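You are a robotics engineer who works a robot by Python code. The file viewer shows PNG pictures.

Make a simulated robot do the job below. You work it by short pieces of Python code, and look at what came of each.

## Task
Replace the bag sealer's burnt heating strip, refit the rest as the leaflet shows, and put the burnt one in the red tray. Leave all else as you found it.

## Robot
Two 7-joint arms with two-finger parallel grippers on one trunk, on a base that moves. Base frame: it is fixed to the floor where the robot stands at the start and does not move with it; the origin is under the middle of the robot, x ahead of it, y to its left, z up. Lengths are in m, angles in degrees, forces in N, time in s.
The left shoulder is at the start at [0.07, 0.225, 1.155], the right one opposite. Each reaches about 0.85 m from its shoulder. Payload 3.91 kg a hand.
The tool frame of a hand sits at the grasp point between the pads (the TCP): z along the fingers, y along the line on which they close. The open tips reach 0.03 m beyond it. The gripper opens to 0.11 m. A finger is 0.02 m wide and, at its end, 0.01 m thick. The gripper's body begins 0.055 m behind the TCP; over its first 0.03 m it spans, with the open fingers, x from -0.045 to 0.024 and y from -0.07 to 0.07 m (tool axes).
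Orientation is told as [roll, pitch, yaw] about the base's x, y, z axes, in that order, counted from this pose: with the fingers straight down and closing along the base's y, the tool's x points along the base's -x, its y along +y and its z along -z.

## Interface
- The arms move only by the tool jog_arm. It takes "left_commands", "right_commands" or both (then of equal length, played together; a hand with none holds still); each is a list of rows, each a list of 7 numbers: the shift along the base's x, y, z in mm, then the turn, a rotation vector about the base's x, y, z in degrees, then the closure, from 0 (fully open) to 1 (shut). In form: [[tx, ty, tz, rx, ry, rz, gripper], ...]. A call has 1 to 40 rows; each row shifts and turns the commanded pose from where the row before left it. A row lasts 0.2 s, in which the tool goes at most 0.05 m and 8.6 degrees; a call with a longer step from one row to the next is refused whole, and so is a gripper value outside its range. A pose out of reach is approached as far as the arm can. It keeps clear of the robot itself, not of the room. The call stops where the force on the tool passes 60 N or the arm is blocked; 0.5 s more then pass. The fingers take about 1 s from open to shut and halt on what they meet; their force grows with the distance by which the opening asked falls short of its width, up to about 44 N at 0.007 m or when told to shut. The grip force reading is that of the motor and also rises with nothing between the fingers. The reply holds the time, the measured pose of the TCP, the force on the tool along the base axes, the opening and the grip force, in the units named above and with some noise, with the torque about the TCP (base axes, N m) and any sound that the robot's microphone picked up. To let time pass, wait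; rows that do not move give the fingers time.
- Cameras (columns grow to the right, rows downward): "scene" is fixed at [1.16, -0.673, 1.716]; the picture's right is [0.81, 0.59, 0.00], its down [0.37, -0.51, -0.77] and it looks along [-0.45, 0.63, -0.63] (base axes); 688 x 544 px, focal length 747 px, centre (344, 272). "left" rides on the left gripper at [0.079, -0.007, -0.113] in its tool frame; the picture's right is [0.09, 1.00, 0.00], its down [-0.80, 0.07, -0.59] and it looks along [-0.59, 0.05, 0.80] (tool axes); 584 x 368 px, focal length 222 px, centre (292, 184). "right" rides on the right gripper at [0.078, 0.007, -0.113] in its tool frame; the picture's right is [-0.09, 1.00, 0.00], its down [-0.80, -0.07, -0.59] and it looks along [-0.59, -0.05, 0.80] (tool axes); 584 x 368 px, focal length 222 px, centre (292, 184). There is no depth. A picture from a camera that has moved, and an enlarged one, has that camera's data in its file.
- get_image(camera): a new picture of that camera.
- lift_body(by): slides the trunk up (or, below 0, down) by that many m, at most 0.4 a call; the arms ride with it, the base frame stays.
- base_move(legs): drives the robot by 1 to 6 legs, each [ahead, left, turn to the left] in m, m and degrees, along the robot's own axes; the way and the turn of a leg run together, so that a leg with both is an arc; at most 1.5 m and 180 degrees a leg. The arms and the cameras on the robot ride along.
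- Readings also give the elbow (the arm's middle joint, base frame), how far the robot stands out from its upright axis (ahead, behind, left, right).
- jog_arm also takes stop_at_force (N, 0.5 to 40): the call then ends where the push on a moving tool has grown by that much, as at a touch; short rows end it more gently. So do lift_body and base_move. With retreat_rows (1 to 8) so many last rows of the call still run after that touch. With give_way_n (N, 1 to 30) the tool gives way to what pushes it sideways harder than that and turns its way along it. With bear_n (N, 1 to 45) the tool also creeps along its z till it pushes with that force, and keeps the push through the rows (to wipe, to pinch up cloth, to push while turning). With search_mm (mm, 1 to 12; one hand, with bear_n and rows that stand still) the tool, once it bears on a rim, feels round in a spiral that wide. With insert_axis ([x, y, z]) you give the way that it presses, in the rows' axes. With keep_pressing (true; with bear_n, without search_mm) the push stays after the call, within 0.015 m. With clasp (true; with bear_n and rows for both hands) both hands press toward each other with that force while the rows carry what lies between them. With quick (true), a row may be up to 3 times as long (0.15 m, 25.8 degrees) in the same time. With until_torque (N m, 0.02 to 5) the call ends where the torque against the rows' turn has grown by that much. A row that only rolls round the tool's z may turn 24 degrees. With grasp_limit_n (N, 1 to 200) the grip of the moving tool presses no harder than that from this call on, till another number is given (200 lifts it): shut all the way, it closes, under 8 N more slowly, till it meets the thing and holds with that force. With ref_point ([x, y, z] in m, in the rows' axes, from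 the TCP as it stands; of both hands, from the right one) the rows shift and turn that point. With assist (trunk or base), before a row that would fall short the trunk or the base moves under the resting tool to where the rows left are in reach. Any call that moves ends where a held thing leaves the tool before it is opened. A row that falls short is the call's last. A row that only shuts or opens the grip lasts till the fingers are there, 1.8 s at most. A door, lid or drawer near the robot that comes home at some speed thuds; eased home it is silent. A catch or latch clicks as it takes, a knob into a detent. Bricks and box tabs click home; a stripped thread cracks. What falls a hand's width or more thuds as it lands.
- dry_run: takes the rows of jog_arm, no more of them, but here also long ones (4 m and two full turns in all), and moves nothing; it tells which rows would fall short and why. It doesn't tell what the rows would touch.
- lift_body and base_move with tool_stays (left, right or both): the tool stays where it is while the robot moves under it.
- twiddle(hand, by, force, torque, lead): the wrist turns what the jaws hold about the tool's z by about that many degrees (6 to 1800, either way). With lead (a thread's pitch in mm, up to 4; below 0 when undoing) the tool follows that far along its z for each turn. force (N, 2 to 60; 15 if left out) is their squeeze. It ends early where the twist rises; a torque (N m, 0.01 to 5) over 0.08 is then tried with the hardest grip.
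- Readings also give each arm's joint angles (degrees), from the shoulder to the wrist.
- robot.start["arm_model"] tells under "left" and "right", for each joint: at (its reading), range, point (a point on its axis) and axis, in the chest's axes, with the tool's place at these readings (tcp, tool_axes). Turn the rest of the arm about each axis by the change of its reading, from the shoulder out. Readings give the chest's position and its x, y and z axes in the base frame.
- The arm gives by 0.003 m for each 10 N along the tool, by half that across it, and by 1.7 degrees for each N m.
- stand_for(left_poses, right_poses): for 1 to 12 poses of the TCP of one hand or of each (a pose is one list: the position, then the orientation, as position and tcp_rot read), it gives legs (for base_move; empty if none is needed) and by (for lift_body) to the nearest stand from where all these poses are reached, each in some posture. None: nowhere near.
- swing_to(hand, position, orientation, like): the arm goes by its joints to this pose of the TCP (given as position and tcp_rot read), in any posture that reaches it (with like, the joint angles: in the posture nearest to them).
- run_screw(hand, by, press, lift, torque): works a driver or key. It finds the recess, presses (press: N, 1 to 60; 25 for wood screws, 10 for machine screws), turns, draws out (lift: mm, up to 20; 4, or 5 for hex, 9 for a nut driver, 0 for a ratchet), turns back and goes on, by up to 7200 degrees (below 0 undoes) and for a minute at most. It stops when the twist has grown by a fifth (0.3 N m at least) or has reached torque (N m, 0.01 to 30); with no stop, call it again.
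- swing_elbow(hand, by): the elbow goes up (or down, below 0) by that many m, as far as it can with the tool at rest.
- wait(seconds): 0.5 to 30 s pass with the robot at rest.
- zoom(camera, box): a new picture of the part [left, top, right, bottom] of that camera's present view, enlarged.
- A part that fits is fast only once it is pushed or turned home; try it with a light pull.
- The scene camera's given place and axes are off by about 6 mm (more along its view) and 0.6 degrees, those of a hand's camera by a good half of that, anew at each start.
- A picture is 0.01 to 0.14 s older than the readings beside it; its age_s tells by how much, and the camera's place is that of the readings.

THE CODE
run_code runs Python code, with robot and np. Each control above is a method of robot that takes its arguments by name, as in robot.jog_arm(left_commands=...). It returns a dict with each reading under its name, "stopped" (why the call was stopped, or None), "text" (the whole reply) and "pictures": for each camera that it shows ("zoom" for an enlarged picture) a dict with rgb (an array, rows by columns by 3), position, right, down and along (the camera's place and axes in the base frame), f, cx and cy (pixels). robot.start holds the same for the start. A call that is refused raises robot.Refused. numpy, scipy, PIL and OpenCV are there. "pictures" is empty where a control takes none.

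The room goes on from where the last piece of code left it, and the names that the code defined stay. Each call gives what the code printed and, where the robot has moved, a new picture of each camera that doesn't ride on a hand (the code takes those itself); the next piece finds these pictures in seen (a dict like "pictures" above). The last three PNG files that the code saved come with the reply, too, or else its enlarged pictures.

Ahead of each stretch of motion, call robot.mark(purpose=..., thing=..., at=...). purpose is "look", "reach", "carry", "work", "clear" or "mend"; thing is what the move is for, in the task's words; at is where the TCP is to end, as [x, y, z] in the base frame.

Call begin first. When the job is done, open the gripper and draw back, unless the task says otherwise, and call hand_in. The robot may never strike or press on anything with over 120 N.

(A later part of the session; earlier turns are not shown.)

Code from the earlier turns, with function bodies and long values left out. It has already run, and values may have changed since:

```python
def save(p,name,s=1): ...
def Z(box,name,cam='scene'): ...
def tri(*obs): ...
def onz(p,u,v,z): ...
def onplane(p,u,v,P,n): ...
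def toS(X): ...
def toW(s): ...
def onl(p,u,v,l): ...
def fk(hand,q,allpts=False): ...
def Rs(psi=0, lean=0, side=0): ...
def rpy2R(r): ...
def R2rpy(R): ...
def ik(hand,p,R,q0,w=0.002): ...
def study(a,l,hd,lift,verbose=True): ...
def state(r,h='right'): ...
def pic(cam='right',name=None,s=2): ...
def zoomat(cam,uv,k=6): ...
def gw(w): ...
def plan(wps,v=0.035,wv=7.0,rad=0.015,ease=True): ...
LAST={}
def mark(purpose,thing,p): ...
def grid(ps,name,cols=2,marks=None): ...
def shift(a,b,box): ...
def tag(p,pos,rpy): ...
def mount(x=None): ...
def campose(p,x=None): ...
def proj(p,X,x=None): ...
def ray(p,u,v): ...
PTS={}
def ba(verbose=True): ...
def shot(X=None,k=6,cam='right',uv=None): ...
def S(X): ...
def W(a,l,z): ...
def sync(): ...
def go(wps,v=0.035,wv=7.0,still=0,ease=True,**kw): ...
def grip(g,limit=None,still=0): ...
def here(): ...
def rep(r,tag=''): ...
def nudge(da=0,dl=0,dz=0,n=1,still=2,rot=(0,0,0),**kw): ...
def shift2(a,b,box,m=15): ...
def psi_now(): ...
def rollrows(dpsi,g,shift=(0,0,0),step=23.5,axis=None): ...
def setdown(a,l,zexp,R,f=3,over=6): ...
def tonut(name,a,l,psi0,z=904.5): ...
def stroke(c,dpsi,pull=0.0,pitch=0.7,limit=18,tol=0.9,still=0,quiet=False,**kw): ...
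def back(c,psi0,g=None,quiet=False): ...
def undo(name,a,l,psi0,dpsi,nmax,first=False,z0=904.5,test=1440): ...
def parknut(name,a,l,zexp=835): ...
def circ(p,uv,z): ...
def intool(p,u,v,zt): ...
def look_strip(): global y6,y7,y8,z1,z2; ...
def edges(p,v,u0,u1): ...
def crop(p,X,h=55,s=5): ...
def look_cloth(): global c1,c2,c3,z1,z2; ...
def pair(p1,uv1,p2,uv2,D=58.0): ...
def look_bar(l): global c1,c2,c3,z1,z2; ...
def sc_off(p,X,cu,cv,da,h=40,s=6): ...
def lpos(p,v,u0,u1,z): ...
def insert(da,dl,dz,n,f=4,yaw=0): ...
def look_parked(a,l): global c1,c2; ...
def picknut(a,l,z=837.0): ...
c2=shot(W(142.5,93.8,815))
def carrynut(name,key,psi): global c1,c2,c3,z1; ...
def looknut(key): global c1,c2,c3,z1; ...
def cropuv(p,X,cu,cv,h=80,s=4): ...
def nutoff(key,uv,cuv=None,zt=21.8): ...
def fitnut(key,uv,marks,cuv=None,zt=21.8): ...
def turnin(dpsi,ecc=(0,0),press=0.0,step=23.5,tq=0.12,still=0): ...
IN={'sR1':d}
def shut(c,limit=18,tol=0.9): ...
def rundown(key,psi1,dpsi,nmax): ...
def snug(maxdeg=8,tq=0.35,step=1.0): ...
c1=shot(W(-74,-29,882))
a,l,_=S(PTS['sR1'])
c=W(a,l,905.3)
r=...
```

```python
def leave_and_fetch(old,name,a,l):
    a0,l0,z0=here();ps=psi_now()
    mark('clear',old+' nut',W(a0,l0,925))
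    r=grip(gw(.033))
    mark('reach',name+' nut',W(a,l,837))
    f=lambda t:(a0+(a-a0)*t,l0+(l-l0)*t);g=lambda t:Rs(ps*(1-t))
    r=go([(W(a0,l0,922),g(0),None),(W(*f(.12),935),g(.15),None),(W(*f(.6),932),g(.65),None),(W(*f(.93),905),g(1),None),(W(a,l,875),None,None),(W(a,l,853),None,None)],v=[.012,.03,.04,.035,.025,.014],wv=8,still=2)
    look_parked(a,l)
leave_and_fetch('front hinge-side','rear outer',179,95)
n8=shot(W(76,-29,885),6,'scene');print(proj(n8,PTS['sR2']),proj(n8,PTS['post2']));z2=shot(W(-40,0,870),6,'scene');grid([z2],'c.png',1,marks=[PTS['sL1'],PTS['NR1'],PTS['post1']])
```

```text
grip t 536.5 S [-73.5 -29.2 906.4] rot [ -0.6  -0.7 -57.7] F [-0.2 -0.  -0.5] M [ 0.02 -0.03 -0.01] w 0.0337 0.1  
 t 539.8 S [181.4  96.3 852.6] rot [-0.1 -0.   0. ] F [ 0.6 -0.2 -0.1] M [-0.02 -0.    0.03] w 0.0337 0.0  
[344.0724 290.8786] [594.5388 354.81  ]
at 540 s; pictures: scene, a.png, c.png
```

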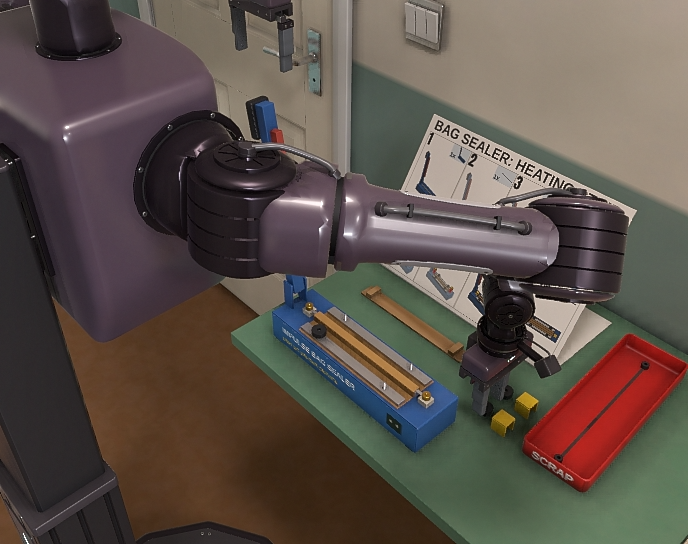

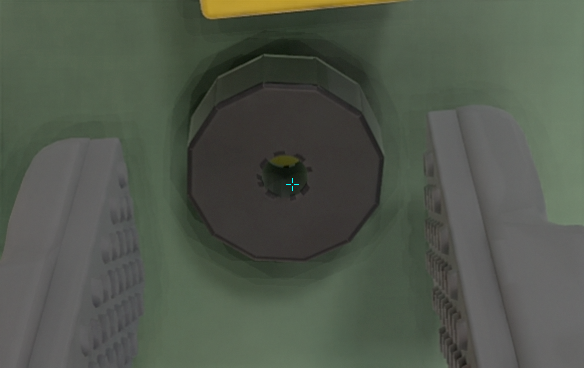

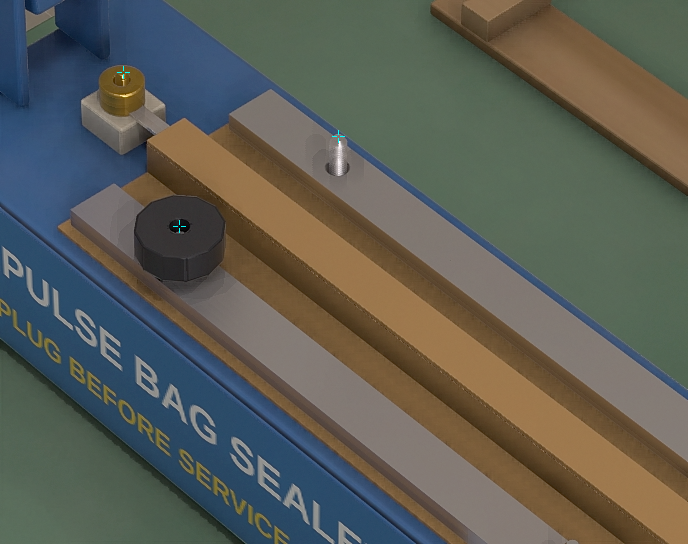

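```python
def takenut(uv):
    a,l,_=S(onz(c1,*uv,.8147));print(a,l)
    r=go([(W(a,l,837),Rs(),None)],v=.005,stop_at_force=4)
    r=grip(1,20);zt=here()[2]-814.7;print('zt',zt);return zt
ZT=takenut((284,175))
r=carrynut('rear outer','sL2',225)
```

```text
180.28 95.94
 t 541.2 S [180.   95.5 835.6] rot [-0.1 -0.   0. ] F [-0.6 -0.5 -0.5] M [ 0.01  0.01 -0.01] w 0.0337 0.0  
grip t 542.4 S [180.2  95.6 836.1] rot [0.1 0.4 0. ] F [-0.5  0.7  2. ] M [ 0.   -0.01  0.  ] w 0.0239 16.5  
zt 21.399999999999977
 t 549.6 S [ 75.9  28.5 919.4] rot [  -0.1   -0.3 -135. ] F [-0.1 -0.2  0.3] M [-0.05 -0.01  0.  ] w 0.0238 21.0  
['sR2', 'post2']
at 550 s; pictures: scene, a.png, b.png
```

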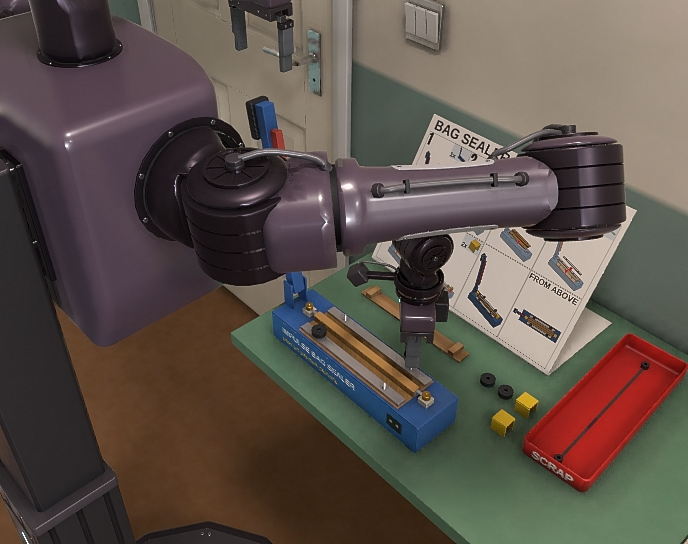

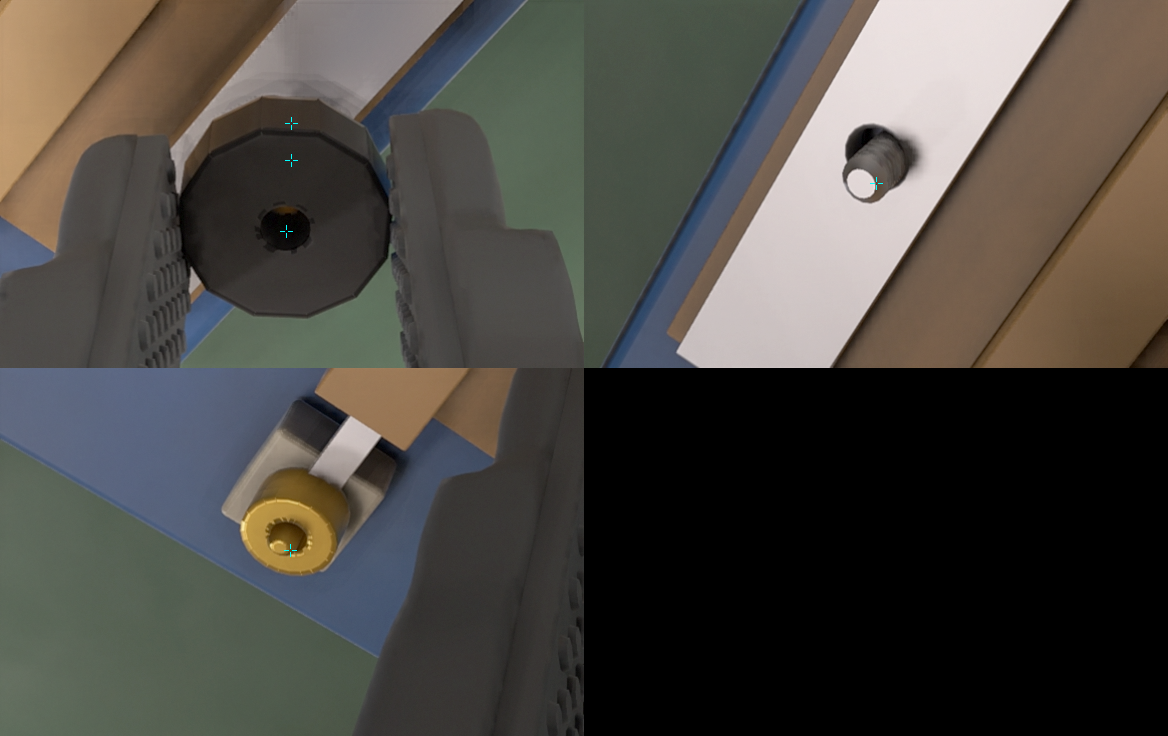

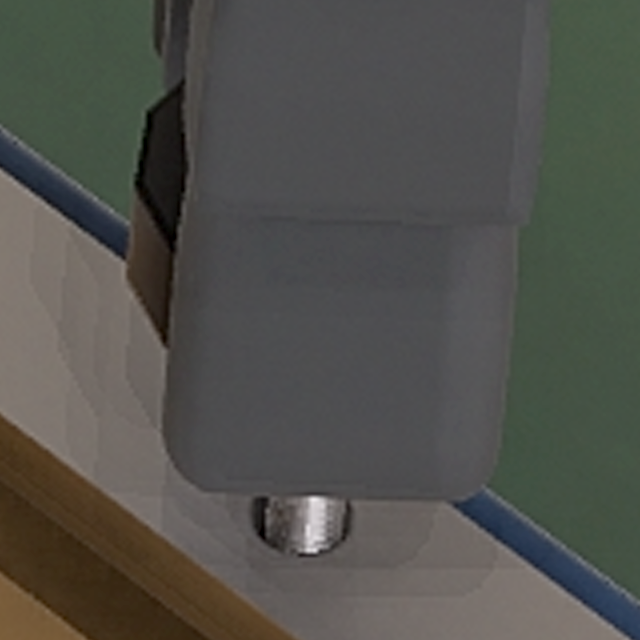

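```python
o=fitnut('sL2',(285,227),[(c2[0],'sR2',861-584,184),(c2[1],'post2',279,547-368)],None,ZT)
```

```text
offset [-1.66 -0.14 20.09] pose err [-1.1  1.3  0.4] [ 0.04 -0.02 -0.  ] in tool [ 0.7 -0.1 21.4] cost 1.3
at 550 s; pictures: none, as the robot has not moved
```

```python
r=nudge(da=1.6,dl=0.1,dz=-3.5,n=2,still=3,stop_at_force=3)
looknut('sL2')
```

```text
nudge t 550.8 S [ 77.   29.  914.6] rot [  -0.1   -0.3 -135. ] F [ 0.4 -0.   0.6] M [-0.01  0.03  0.01] w 0.0238 22.2  
['sR2', 'post2']
at 551 s; pictures: scene, a.png, b.png
```

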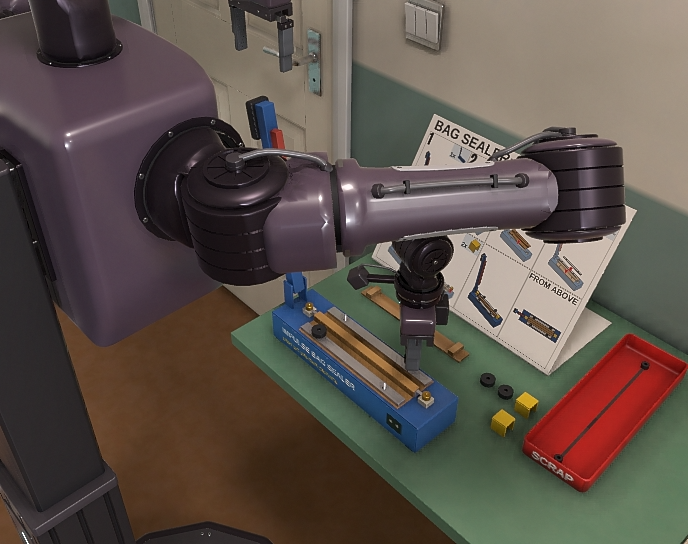

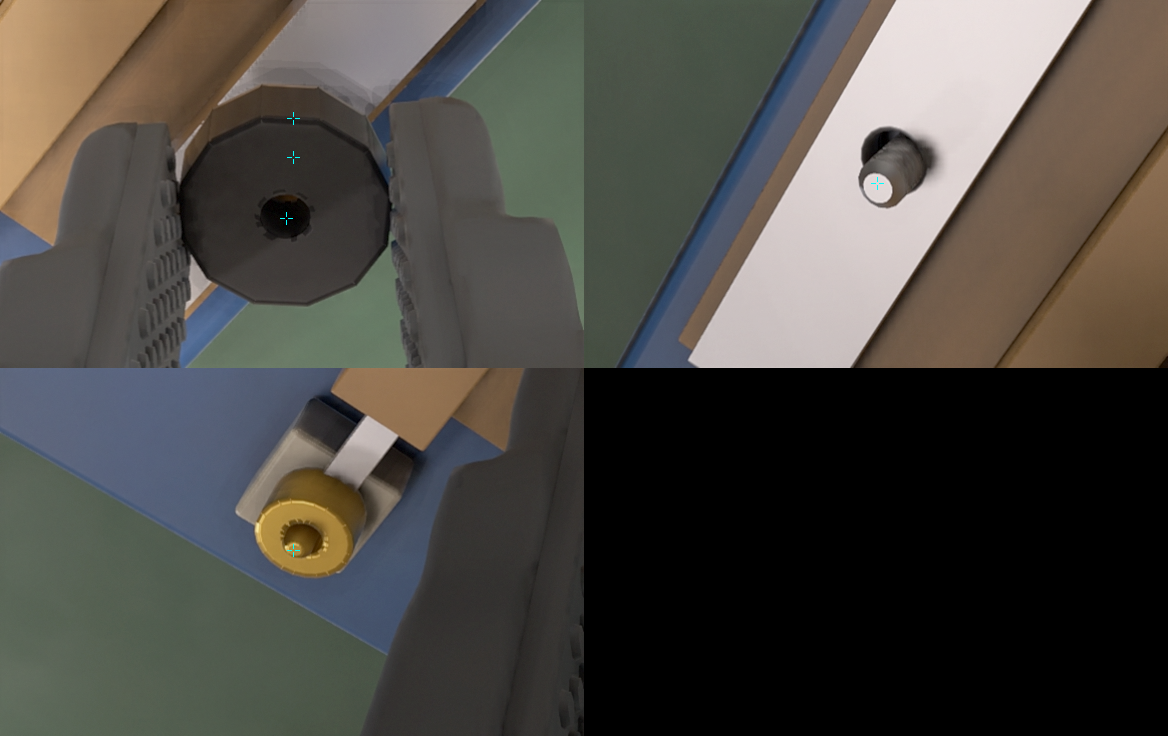

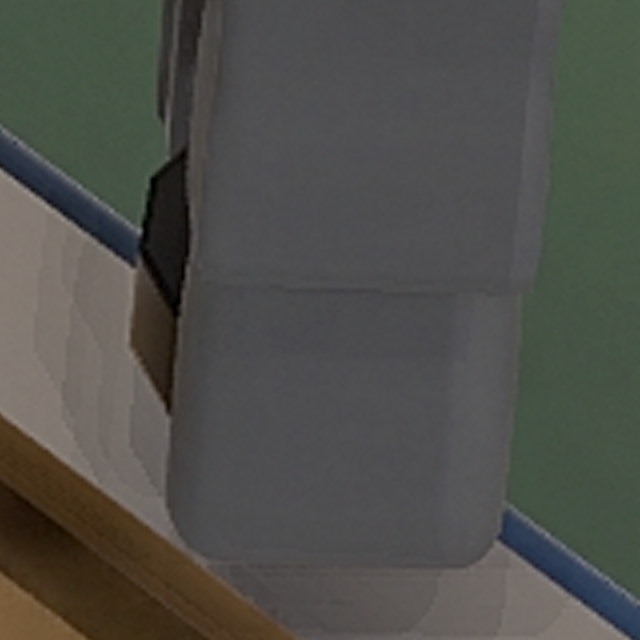

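```python
o=fitnut('sL2',(285,215),[(c2[0],'sR2',878-584,188),(c2[1],'post2',293,549-368)],None,ZT)
def startnut(name,key,o,dpsi,ecc):
    mark('work',name+' nut',W(*S(PTS[key])[:2],905))
    z0=here()[2];exp=o[2]+S(PTS[key])[2]-884.6
    r=insert(-o[0]*.8,-o[1]*.8,-(exp+3),9,f=4);went=z0-here()[2];print('went',went,'expected',exp)
    if went<exp-2.5: return False
    r,d=turnin(dpsi,ecc,press=1.5,step=18,still=0);IN[key]=d
    if r['stopped']: return False
    zb=here()[2];r=nudge(dz=3.5,still=2);print('pull',r['right_mean force'],here()[2]-zb)
    return r['right_mean force'][2]<-2
if np.linalg.norm(o[:2])<1.3: print(startnut('rear outer','sL2',o,300,(0.7,-0.1)))
c1=shot(W(76,29,884));grid([c1],'a.png',1)
```

```text
offset [-0.1  -0.98 15.65] pose err [-0.6 -0.1  0.7] [-0.02 -0.03  0.04] in tool [ 0.7 -0.1 21.4] cost 0.7
insert t 553.1 S [ 75.5  30.1 907.3] rot [  -0.3   -0.4 -135. ] F [-1.7 -1.1 -0.4] M [-0.07  0.04 -0.03] w 0.0238 20.8 stopped in row 9 (right hand): the force on the tool changed by as much as was asked; the commanded pose now l 
went 7.300000000000068 expected 9.329999999999927
turn t 557.1 S [ 77.2  27.8 907.6] rot [ -0.6  -0.2 -74.8] F [ 1.7 -3.3  3.1] M [-0.12 -0.06 -0.01] w 0.0223 21.3  
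nudge t 557.7 S [ 77.   27.9 907.6] rot [ -0.3  -0.6 -75.1] F [ 0.9 -2.5 -4.8] M [-0.06  0.1   0.01] w 0.0223 21.4  
pull [0.22, -3.32, -4.28] 0.0
True
at 558 s; pictures: scene, a.png
```

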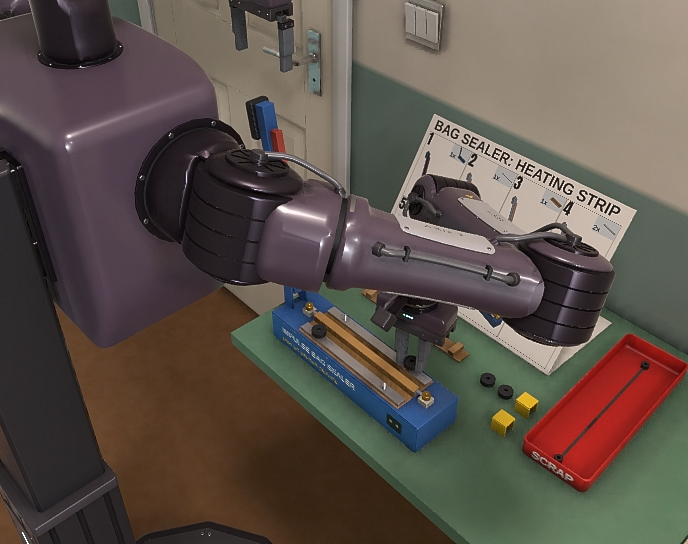

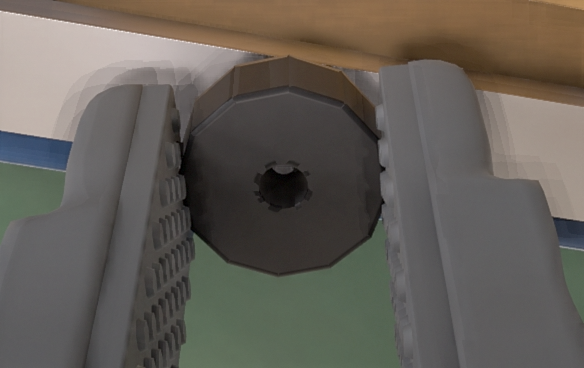

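```python
def rundown(key,psi1,dpsi,nmax,upto=1440):
    a,l,_=S(PTS[key])
    for i in range(nmax):
        if IN[key]>upto: return 'near'
        c=W(a,l,max(905.3,907-IN[key]/360*.7))
        r=back(c,psi1,quiet=True)
        if r['stopped']: return 'stop'
        late=IN[key]+dpsi>1400
        r=shut(c,24 if late else 18)
        if r['stopped']: return 'stop'
        r,d=turnin(dpsi,step=15 if late else 23.5,tq=0.15);IN[key]+=d
        if r['stopped']: return 'torque'
    return 'near' if IN[key]>upto else 'more'
def tighten(key,backdeg=120,tq=0.27):
    a,l,_=S(PTS[key]);c=W(a,l,905.3)
    r=back(c,psi_now()+backdeg,quiet=True);r=shut(c,45);rep(r,'grip');ps0=psi_now()
    r=robot.jog_arm(right_commands=[[0,0,0,0,0,-3,1]]*int(backdeg/3-1),until_torque=tq);rep(r,'snug');IN[key]+=ps0-psi_now();print('snug by',round(ps0-psi_now(),1),'total',round(IN[key]))
    return r
s=rundown('sL2',225,300,5);print(s,IN)
if s in('near','torque'): r=tighten('sL2')
c1=shot(W(76,29,882));z1=shot(W(76,0,878),6,'scene');grid([c1],'a.png',1);grid([z1],'b.png',1,marks=[PTS['NL2'],PTS['sR2'],PTS['post2']])
```

```text
turn t 567.1 S [ 76.3  28.3 905.5] rot [  0.1  -0.4 -74.9] F [ 2.9  2.1 -0.5] M [0.04 0.01 0.01] w 0.0234 16.7  
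turn t 576.0 S [ 77.3  28.9 906.1] rot [ -0.3  -0.3 -75.3] F [-1.6 -1.7 -0.2] M [ 0.01  0.02 -0.02] w 0.0242 15.9  
turn t 584.4 S [ 76.1  28.2 905.5] rot [ -0.2  -0.4 -75.1] F [ 2.9 -3.2 -0.8] M [-0.12 -0.18  0.03] w 0.0225 15.9  
turn t 594.0 S [ 76.5  29.2 904.7] rot [ -0.5   0.2 -47.7] F [-2.9 -2.8  0.8] M [-0.04  0.08 -0.06] w 0.0239 21.7 stopped in row 20 (right hand): the torque grew by the amount asked; the commanded pose is now the measured on 
torque {'sR1': np.float64(1503.0), 'sL2': np.float64(1473.8)}
grip t 597.5 S [ 76.9  29.3 904.7] rot [-0.4  0.1 72.7] F [ 2.3  0.4 -1.1] M [ 0.02 -0.04  0.  ] w 0.0235 44.2  
snug t 601.3 S [ 75.7  29.5 906.1] rot [-0.5  0.2 47.7] F [ 2.6 -1.2  0.2] M [ 0.05  0.   -0.13] w 0.0221 44.3 stopped in row 9 (right hand): the torque grew by the amount asked; the commanded pose is now the measured one 
snug by 25.0 total 1499
at 601 s; pictures: scene, a.png, b.png
```

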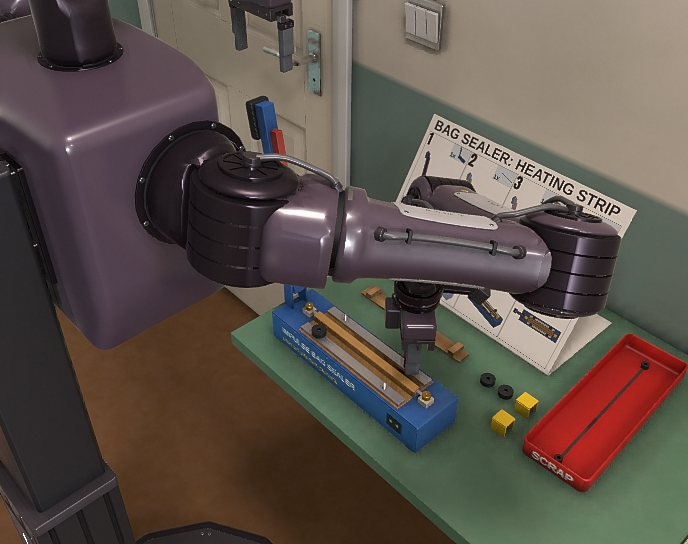

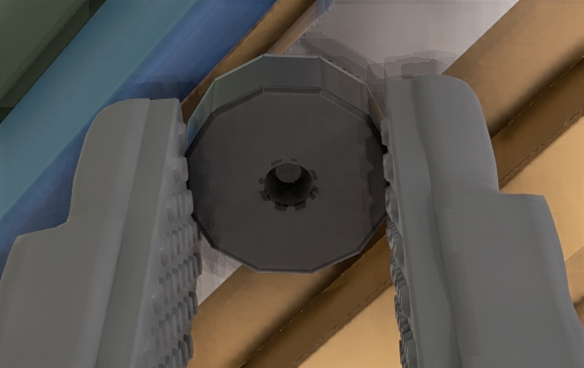

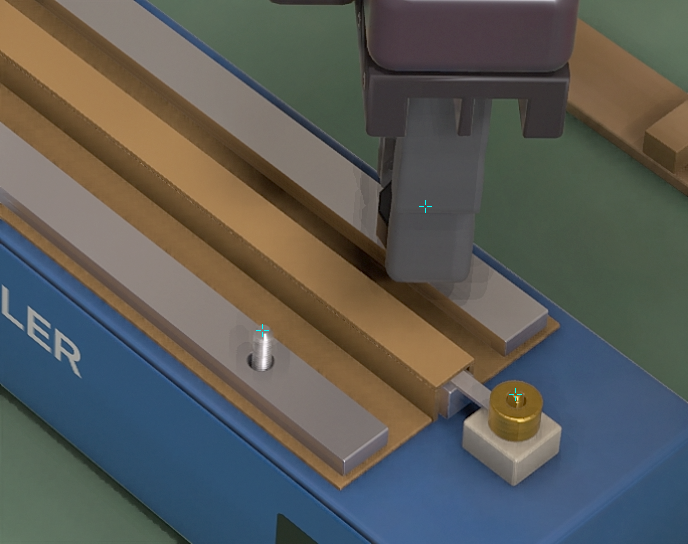

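```python
def firm(target=0.27,nmax=6,deg=4):
    for i in range(nmax):
        r=robot.jog_arm(right_commands=[[0,0,0,0,0,-deg/2,1]]*2+[[0,0,0,0,0,0,1]]*2);rep(r,'firm')
        if r['stopped'] or r['right_moment'][2]>target: break
    return r
r=firm(0.27,4)
```

```text
firm t 602.2 S [ 75.7  29.6 906.1] rot [-0.7  0.1 44.3] F [ 2.1 -2.1 -0.5] M [0.16 0.1  0.22] w 0.0221 44.3  
firm t 603.1 S [ 75.7  29.6 906.1] rot [-0.8  0.2 40.4] F [ 3.4 -0.5 -1. ] M [-0.11 -0.    0.26] w 0.0221 44.2  
firm t 604.0 S [ 75.7  29.7 906.1] rot [-0.8  0.3 36.4] F [ 4.2 -1.6  0.1] M [0.05 0.05 0.31] w 0.0221 43.8
at 604 s; pictures: scene
```

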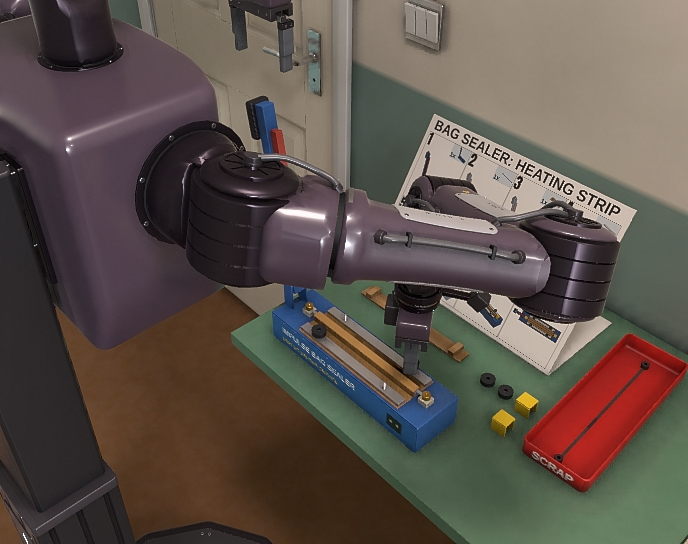

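```python
leave_and_fetch('rear outer','rear hinge-side',143,145)
z2=shot(W(76,0,870),6,'scene');grid([z2],'c.png',1,marks=[PTS['sR2'],PTS['NL2'],PTS['post2']])
```

```text
grip t 605.3 S [ 75.2  29.9 906.1] rot [-0.5  0.5 35.9] F [0.2 0.  1.2] M [-0.01 -0.02 -0.01] w 0.0332 0.1  
 t 608.0 S [143.6 142.9 851.9] rot [-0.1 -0.5 -0.1] F [ 1.4 -0.3 -0.8] M [ 0.01  0.01 -0.01] w 0.0332 0.1
at 608 s; pictures: scene, a.png, c.png
```

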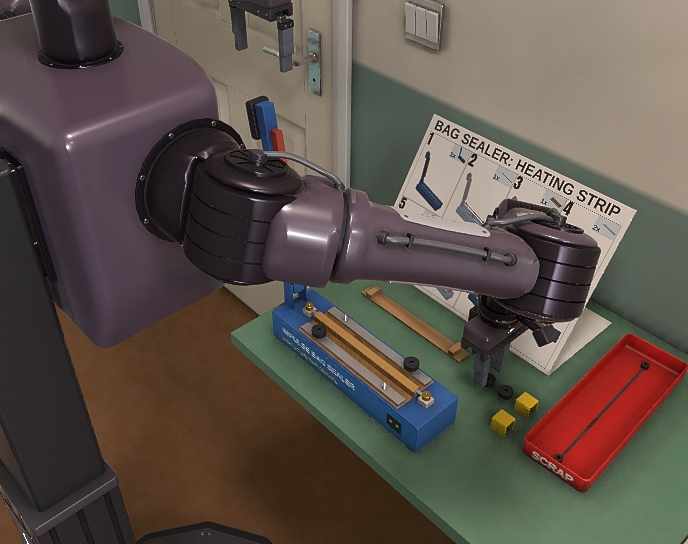

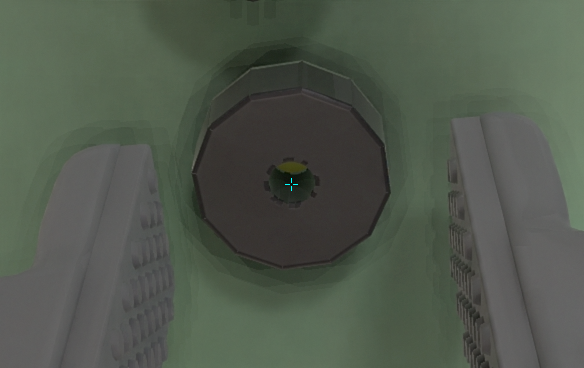

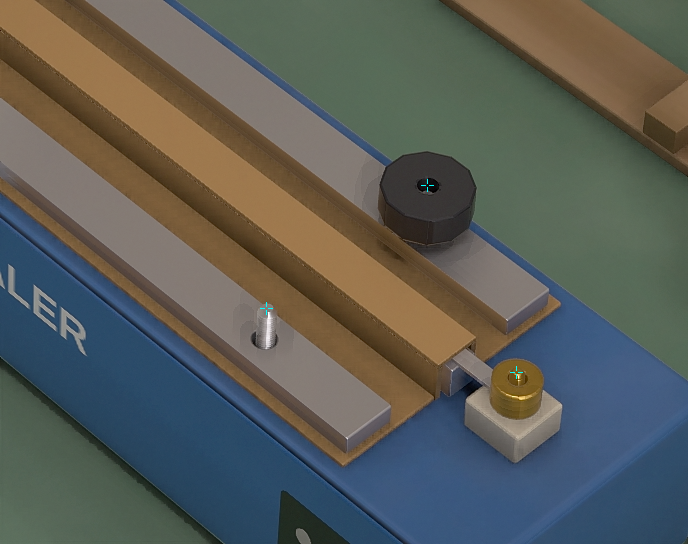

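```python
ZT=takenut((291,182))
r=carrynut('rear hinge-side','sL1',168)
```

```text
143.32 145.0
 t 609.6 S [143.  145.9 836.4] rot [ 0.1 -0.  -0.2] F [-0.   0.1 -0.1] M [0.01 0.   0.  ] w 0.0332 0.1  
grip t 611.0 S [143.5 146.1 836.9] rot [-0.3  0.  -0.1] F [-0.6  0.7  1.5] M [-0.02 -0.01 -0.02] w 0.0243 16.6  
zt 22.199999999999932
 t 617.4 S [-74.6  30.  919.2] rot [ -0.4   0.5 167.9] F [0.7 0.2 0.1] M [ 0.01 -0.02  0.04] w 0.0243 16.7  
['sR1', 'post1']
at 617 s; pictures: scene, a.png, b.png
```

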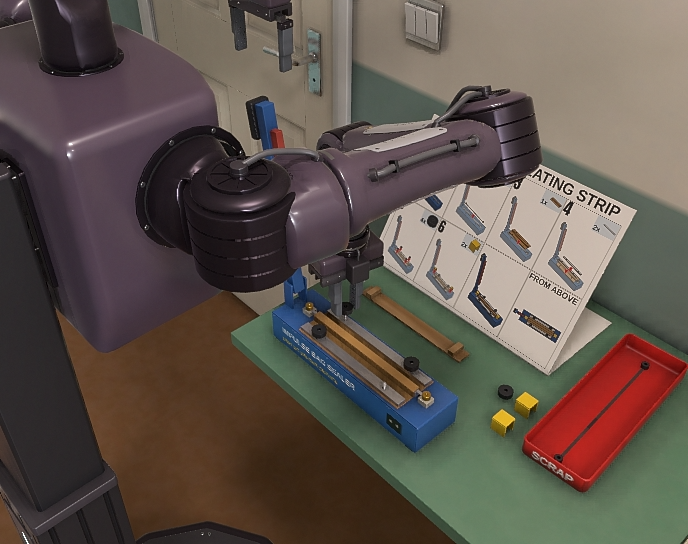

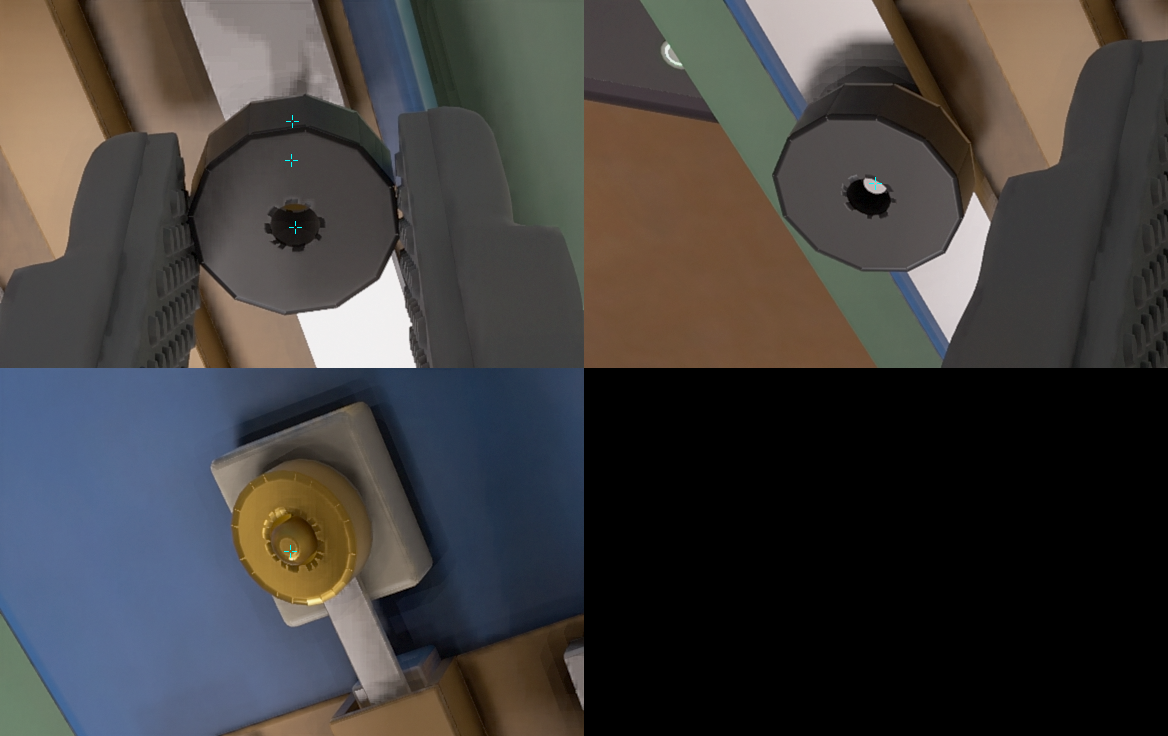

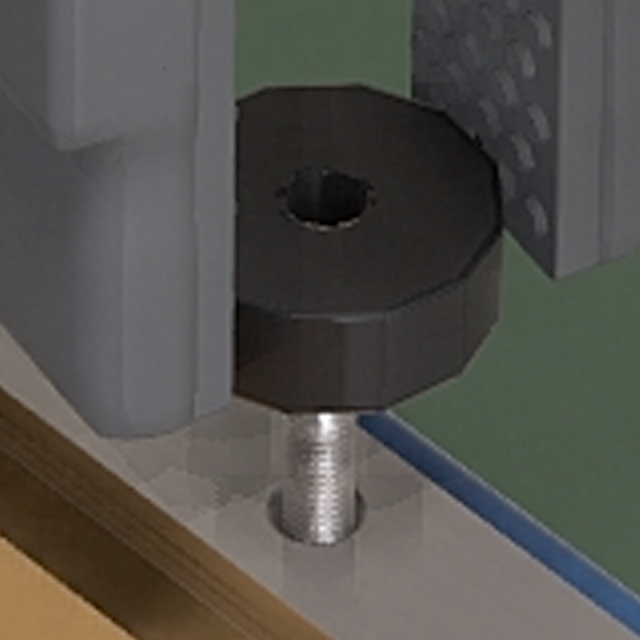

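```python
o=fitnut('sL1',(294.5,225),[(c2[0],'NR1',868.5-584,195),(c2[1],'post1',289,549-368)],(327,198),ZT)
```

```text
offset [-0.04  0.55 17.29] pose err [ 0.3 -0.1 -0.4] [-0.03  0.01 -0.02] in tool [-0.2 -0.1 22.7] cost 0.6
at 617 s; pictures: none, as the robot has not moved
```

```python
ok=startnut('rear hinge-side','sL1',o,246,(-0.2,-0.1));print(ok)
c1=shot(W(-74,29,884));grid([c1],'a.png',1)
```

```text
insert t 619.9 S [-73.7  29.6 908. ] rot [ -0.5   0.5 167.8] F [-0.9 -0.8 -1.8] M [-0.01  0.02 -0.01] w 0.0241 21.9 stopped in row 10 (right hand): the force on the tool changed by as much as was asked; the commanded pose now  
went 11.200000000000045 expected 11.470000000000027
turn t 623.3 S [-73.9  29.2 908.1] rot [  0.4  -0.  -77.9] F [ 0.8 -0.2  1.4] M [-0.06  0.05  0.03] w 0.024 20.9  
nudge t 624.0 S [-73.8  29.2 908.1] rot [  0.3  -0.1 -77.8] F [ 0.1 -0.2 -7.3] M [-0.04  0.02  0.  ] w 0.024 21.2  
pull [-0.13, -1.04, -5.67] 0.0
True
at 624 s; pictures: scene, a.png
```

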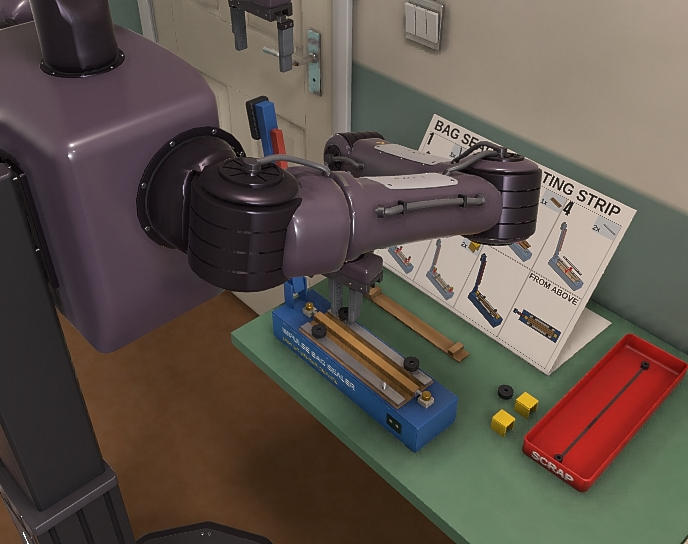

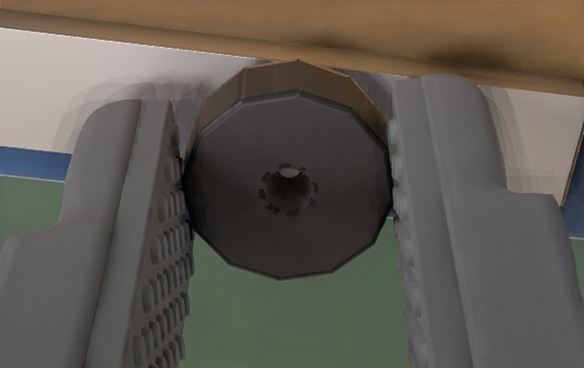

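```python
s=rundown('sL1',168,246,6);print(s,IN)
if s in('near','torque'):
    r=tighten('sL1',120,0.3)
    r=firm(0.26,5)
c1=shot(W(-74,29,882));z1=shot(W(-74,0,878),6,'scene');grid([c1],'a.png',1);grid([z1],'b.png',1,marks=[PTS['NL1'],PTS['NR1'],PTS['post1']])
```

```text
turn t 632.7 S [-74.7  29.  904.9] rot [  0.7   0.3 -78.2] F [-3.   3.6 -0.3] M [ 0.09 -0.04  0.06] w 0.0224 15.1  
turn t 640.7 S [-74.2  29.2 905.8] rot [  0.3  -0.3 -78. ] F [-0.1 -1.   0.7] M [-0.1  -0.04  0.  ] w 0.0239 14.8  
turn t 648.1 S [-73.9  28.8 906.5] rot [  0.2  -0.1 -77.7] F [ 1.1 -2.   0.6] M [-0.02  0.04  0.03] w 0.0229 15.1  
turn t 655.6 S [-73.2  28.7 906.7] rot [  0.4  -0.2 -78. ] F [1.9 2.1 0.2] M [ 0.02 -0.12 -0.02] w 0.024 14.7  
turn t 664.3 S [-72.9  29.5 903.7] rot [  0.   -0.6 -54.2] F [ 2.1 -2.1 -0.3] M [ 0.03 -0.03 -0.16] w 0.0225 21.1 stopped in row 17 (right hand): the torque grew by the amount asked; the commanded pose is now the measured on 
torque {'sR1': np.float64(1503.0), 'sL2': np.float64(1498.8), 'sL1': np.float64(1452.3000000000002)}
grip t 667.6 S [-73.1  29.4 904.7] rot [ 0.3 -0.1 66.6] F [-1.5  0.6  0.2] M [ 0.11  0.03 -0.03] w 0.0234 44.6  
snug t 670.3 S [-73.1  29.4 904.7] rot [ 0.5  0.2 52.7] F [-3.1  1.9  0. ] M [-0.01 -0.02 -0.04] w 0.0234 43.7 stopped in row 6 (right hand): the torque grew by the amount asked; the commanded pose is now the measured one 
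snug by 13.9 total 1466
firm t 671.1 S [-73.1  29.4 904.7] rot [ 0.4  0.2 49.7] F [-1.3  2.   0.1] M [-0.1  -0.    0.19] w 0.0234 44.5  
firm t 672.0 S [-73.1  29.4 904.7] rot [ 0.4  0.1 45.6] F [-1.9  1.3  0.3] M [0.07 0.02 0.34] w 0.0234 44.2
at 672 s; pictures: scene, a.png, b.png
```

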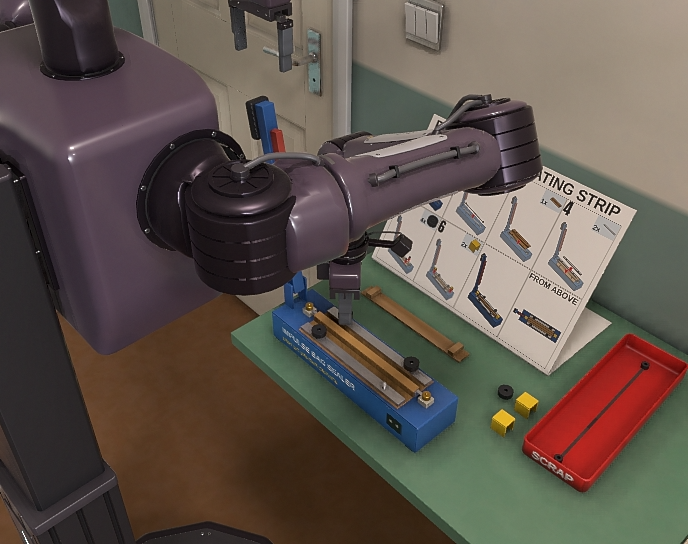

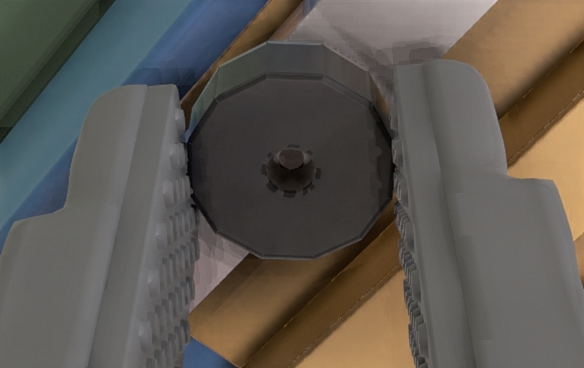

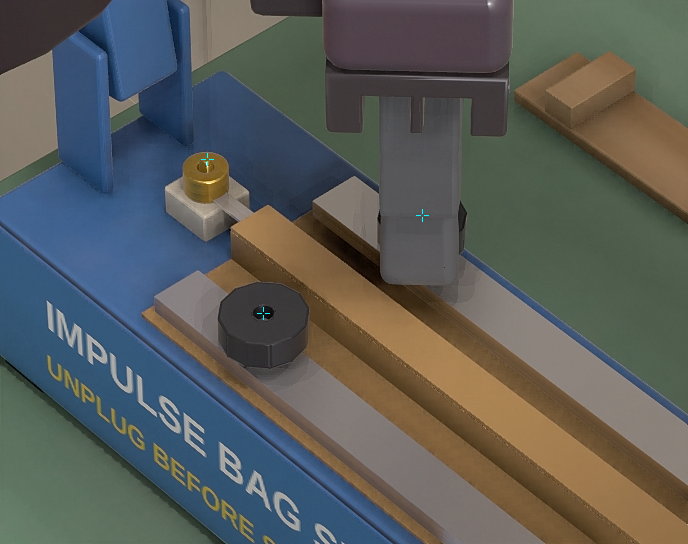

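```python
mark('clear','rear hinge-side nut',W(-73,29,922))
r=grip(gw(.033))
mark('reach','front hinge-side nut',W(-73.6,-29,905))
r=go([(W(-73.2,29.3,920),Rs(45.6),None),(W(-73.5,15,926),None,None),(W(-73.7,-20,925),Rs(34),None),(W(-73.7,-29,918),Rs(32.3),None),(W(-73.7,-29,905.3),None,None)],v=[.01,.02,.025,.015,.007])
mark('work','front hinge-side nut',W(-73.6,-29,905))
r=shut(W(-73.7,-29,905.3),45);rep(r)
r=firm(0.28,4)
c1=shot(W(-74,-29,882));grid([c1],'a.png',1)
```

```text
grip t 673.0 S [-72.5  29.1 905. ] rot [ 0.3  0.1 45. ] F [-0.5  0.1  0.5] M [ 0.02 -0.03  0.01] w 0.0323 0.1  
 t 675.2 S [-75.8 -30.3 906.5] rot [ 0.2 -0.  32.6] F [-0.1  0.2  0.1] M [-0.01 -0.01 -0.02] w 0.0323 0.1  
 t 676.1 S [-71.5 -26.8 904.9] rot [ 0.1 -0.1 32.6] F [-0.2 -0.8  0.4] M [0.05 0.06 0.01] w 0.0223 43.5  
firm t 677.2 S [-71.5 -26.8 904.9] rot [ 0.  -0.1 28.9] F [0.1 0.3 2.4] M [-0.2  -0.04  0.32] w 0.0223 44.3
at 677 s; pictures: scene, a.png
```

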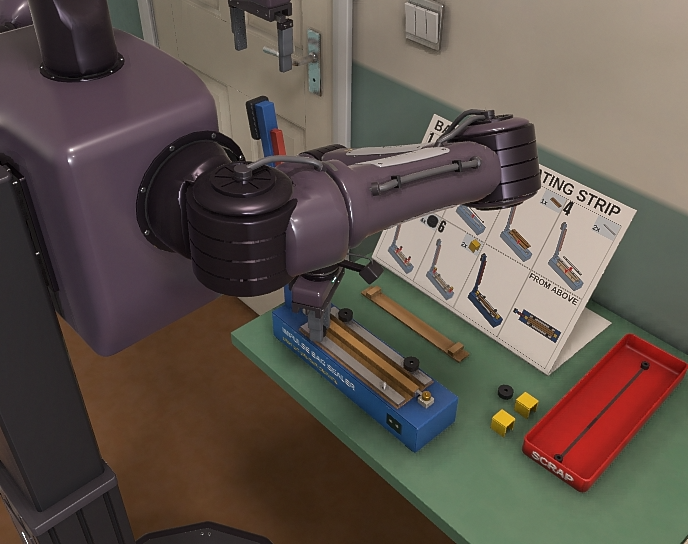

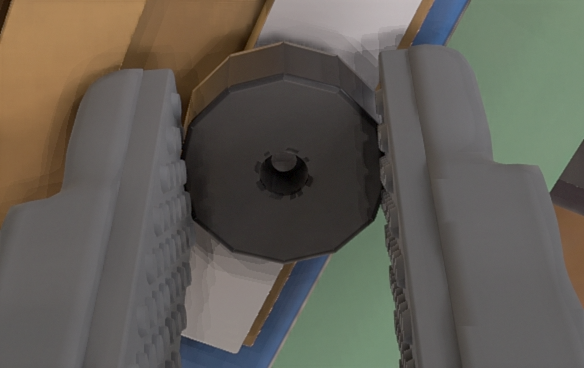

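```python
leave_and_fetch('front hinge-side','front outer',179,145.5)
z2=shot(W(-40,0,870),6,'scene');grid([z2],'c.png',1,marks=[PTS['NL1'],PTS['NR1'],PTS['post1']])
```

```text
grip t 677.9 S [-71.9 -27.5 903.5] rot [-0.1 -0.2 28.4] F [ 0.3 -0.9 -0.7] M [ 0.01 -0.06  0.01] w 0.0331 0.0  
 t 681.8 S [177.9 144.5 853.3] rot [ 0.2  0.2 -0.4] F [-0.5  0.3 -0.5] M [ 0.01 -0.05 -0.02] w 0.0331 0.1
at 682 s; pictures: scene, a.png, c.png
```

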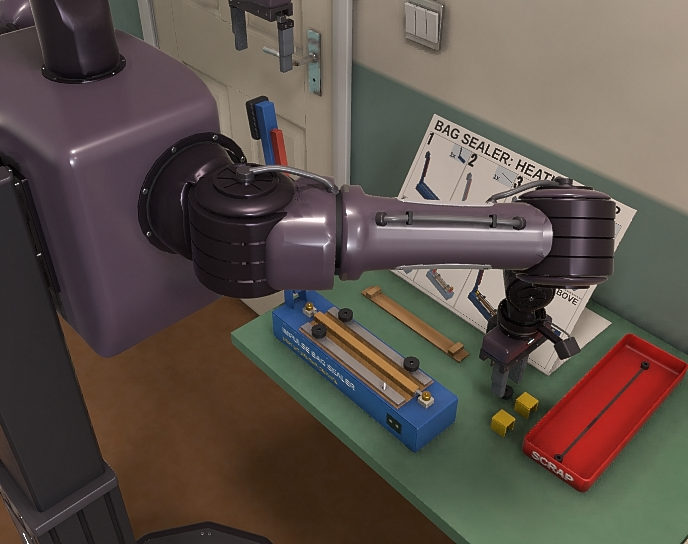

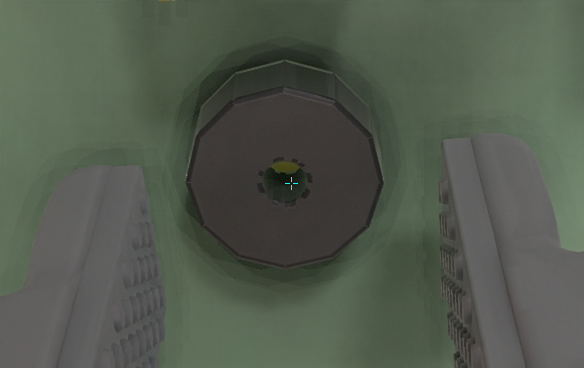

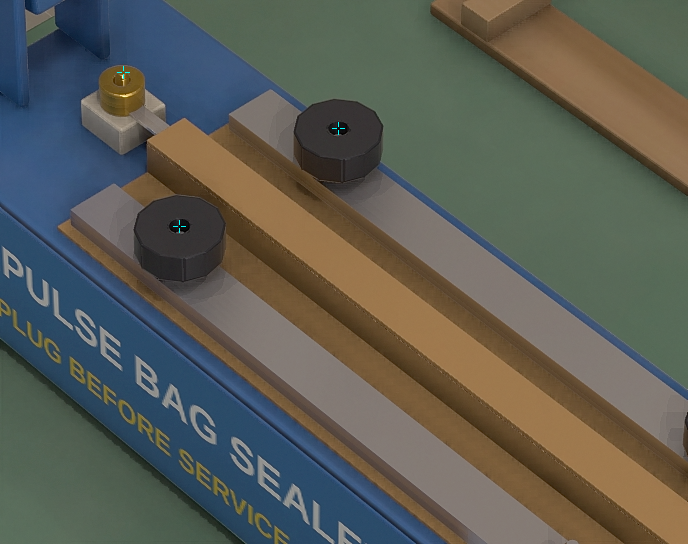

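```python
ZT=takenut((285,181.5))
r=carrynut('front outer','sR2',180)
```

```text
179.36 146.24
 t 683.1 S [180.4 146.3 837.7] rot [0.1 0.2 0.3] F [-0.3  0.4  0.5] M [ 0.01 -0.02  0.02] w 0.0331 0.0  
grip t 684.6 S [179.6 145.5 839.1] rot [ 0.2 -0.2  0.2] F [ 0.4 -0.3 -0.4] M [-0.02  0.01 -0.02] w 0.0239 16.6  
zt 24.399999999999977
 t 690.7 S [ 77.2 -28.3 917.2] rot [   0.5   -0.2 -179.9] F [ 0.2  0.1 -0.9] M [-0.   -0.04  0.02] w 0.0239 17.0  
['sL2']
at 691 s; pictures: scene, a.png, b.png
```

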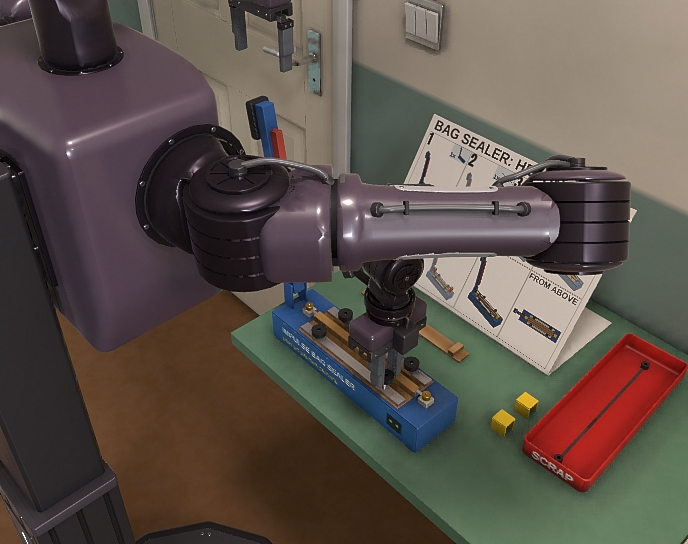

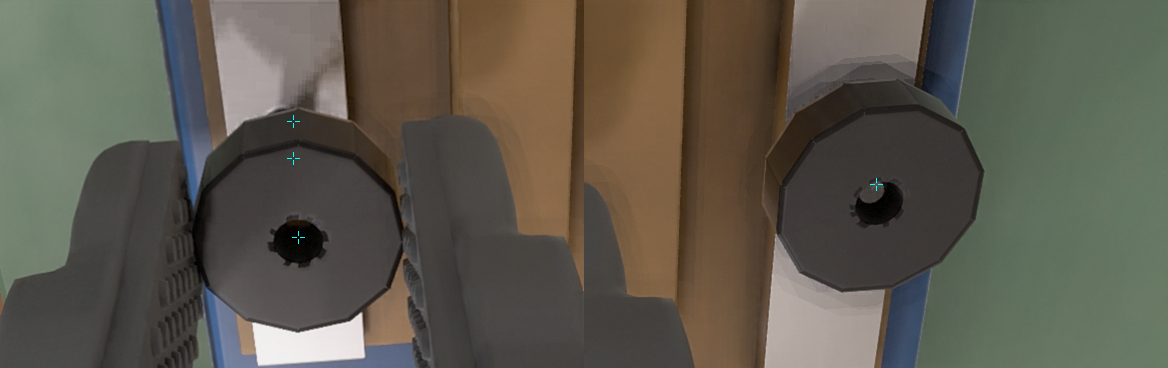

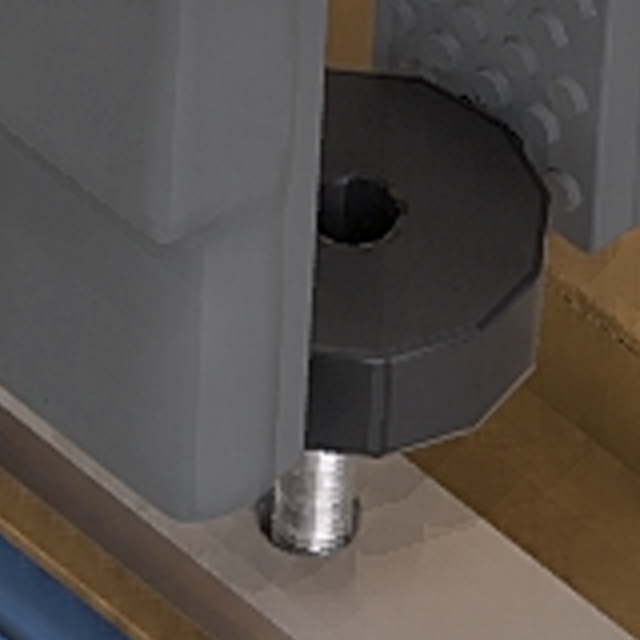

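```python
o=fitnut('sR2',(298,241),[(c2[0],'NL2',878.5-584,201),(c2[0],'sL2',872-584,191)],(353,208),ZT)
V=[(298,144),(353,156),(393,189),(404,235),(388,282),(349,317),(299,331),(248,320),(210,286),(193,239),(204,192),(243,157)]
print([circ(c1,V,z) for z in (891,893,895)])
```

```text
offset [ 1.37  0.79 17.39] pose err [-1.2  0.3  1.4] [-0.11  0.05  0.04] in tool [-1.2 -0.1 23.1] cost 4.3
[(array([ 80.29, -28.62]), np.float64(24.9)), (array([ 79.17, -28.51]), np.float64(24.54)), (array([ 78.04, -28.41]), np.float64(24.18))]
at 691 s; pictures: none, as the robot has not moved
```

```python
r=nudge(da=-1.5,dl=-0.7,dz=0,n=1,still=3,stop_at_force=3)
looknut('sR2')
```

```text
nudge t 691.7 S [ 74.9 -28.9 917.1] rot [   0.5   -0.2 -180. ] F [ 0.  -0.1 -0.3] M [0.01 0.   0.02] w 0.0239 16.0  
['sL2']
at 692 s; pictures: scene, a.png, b.png
```

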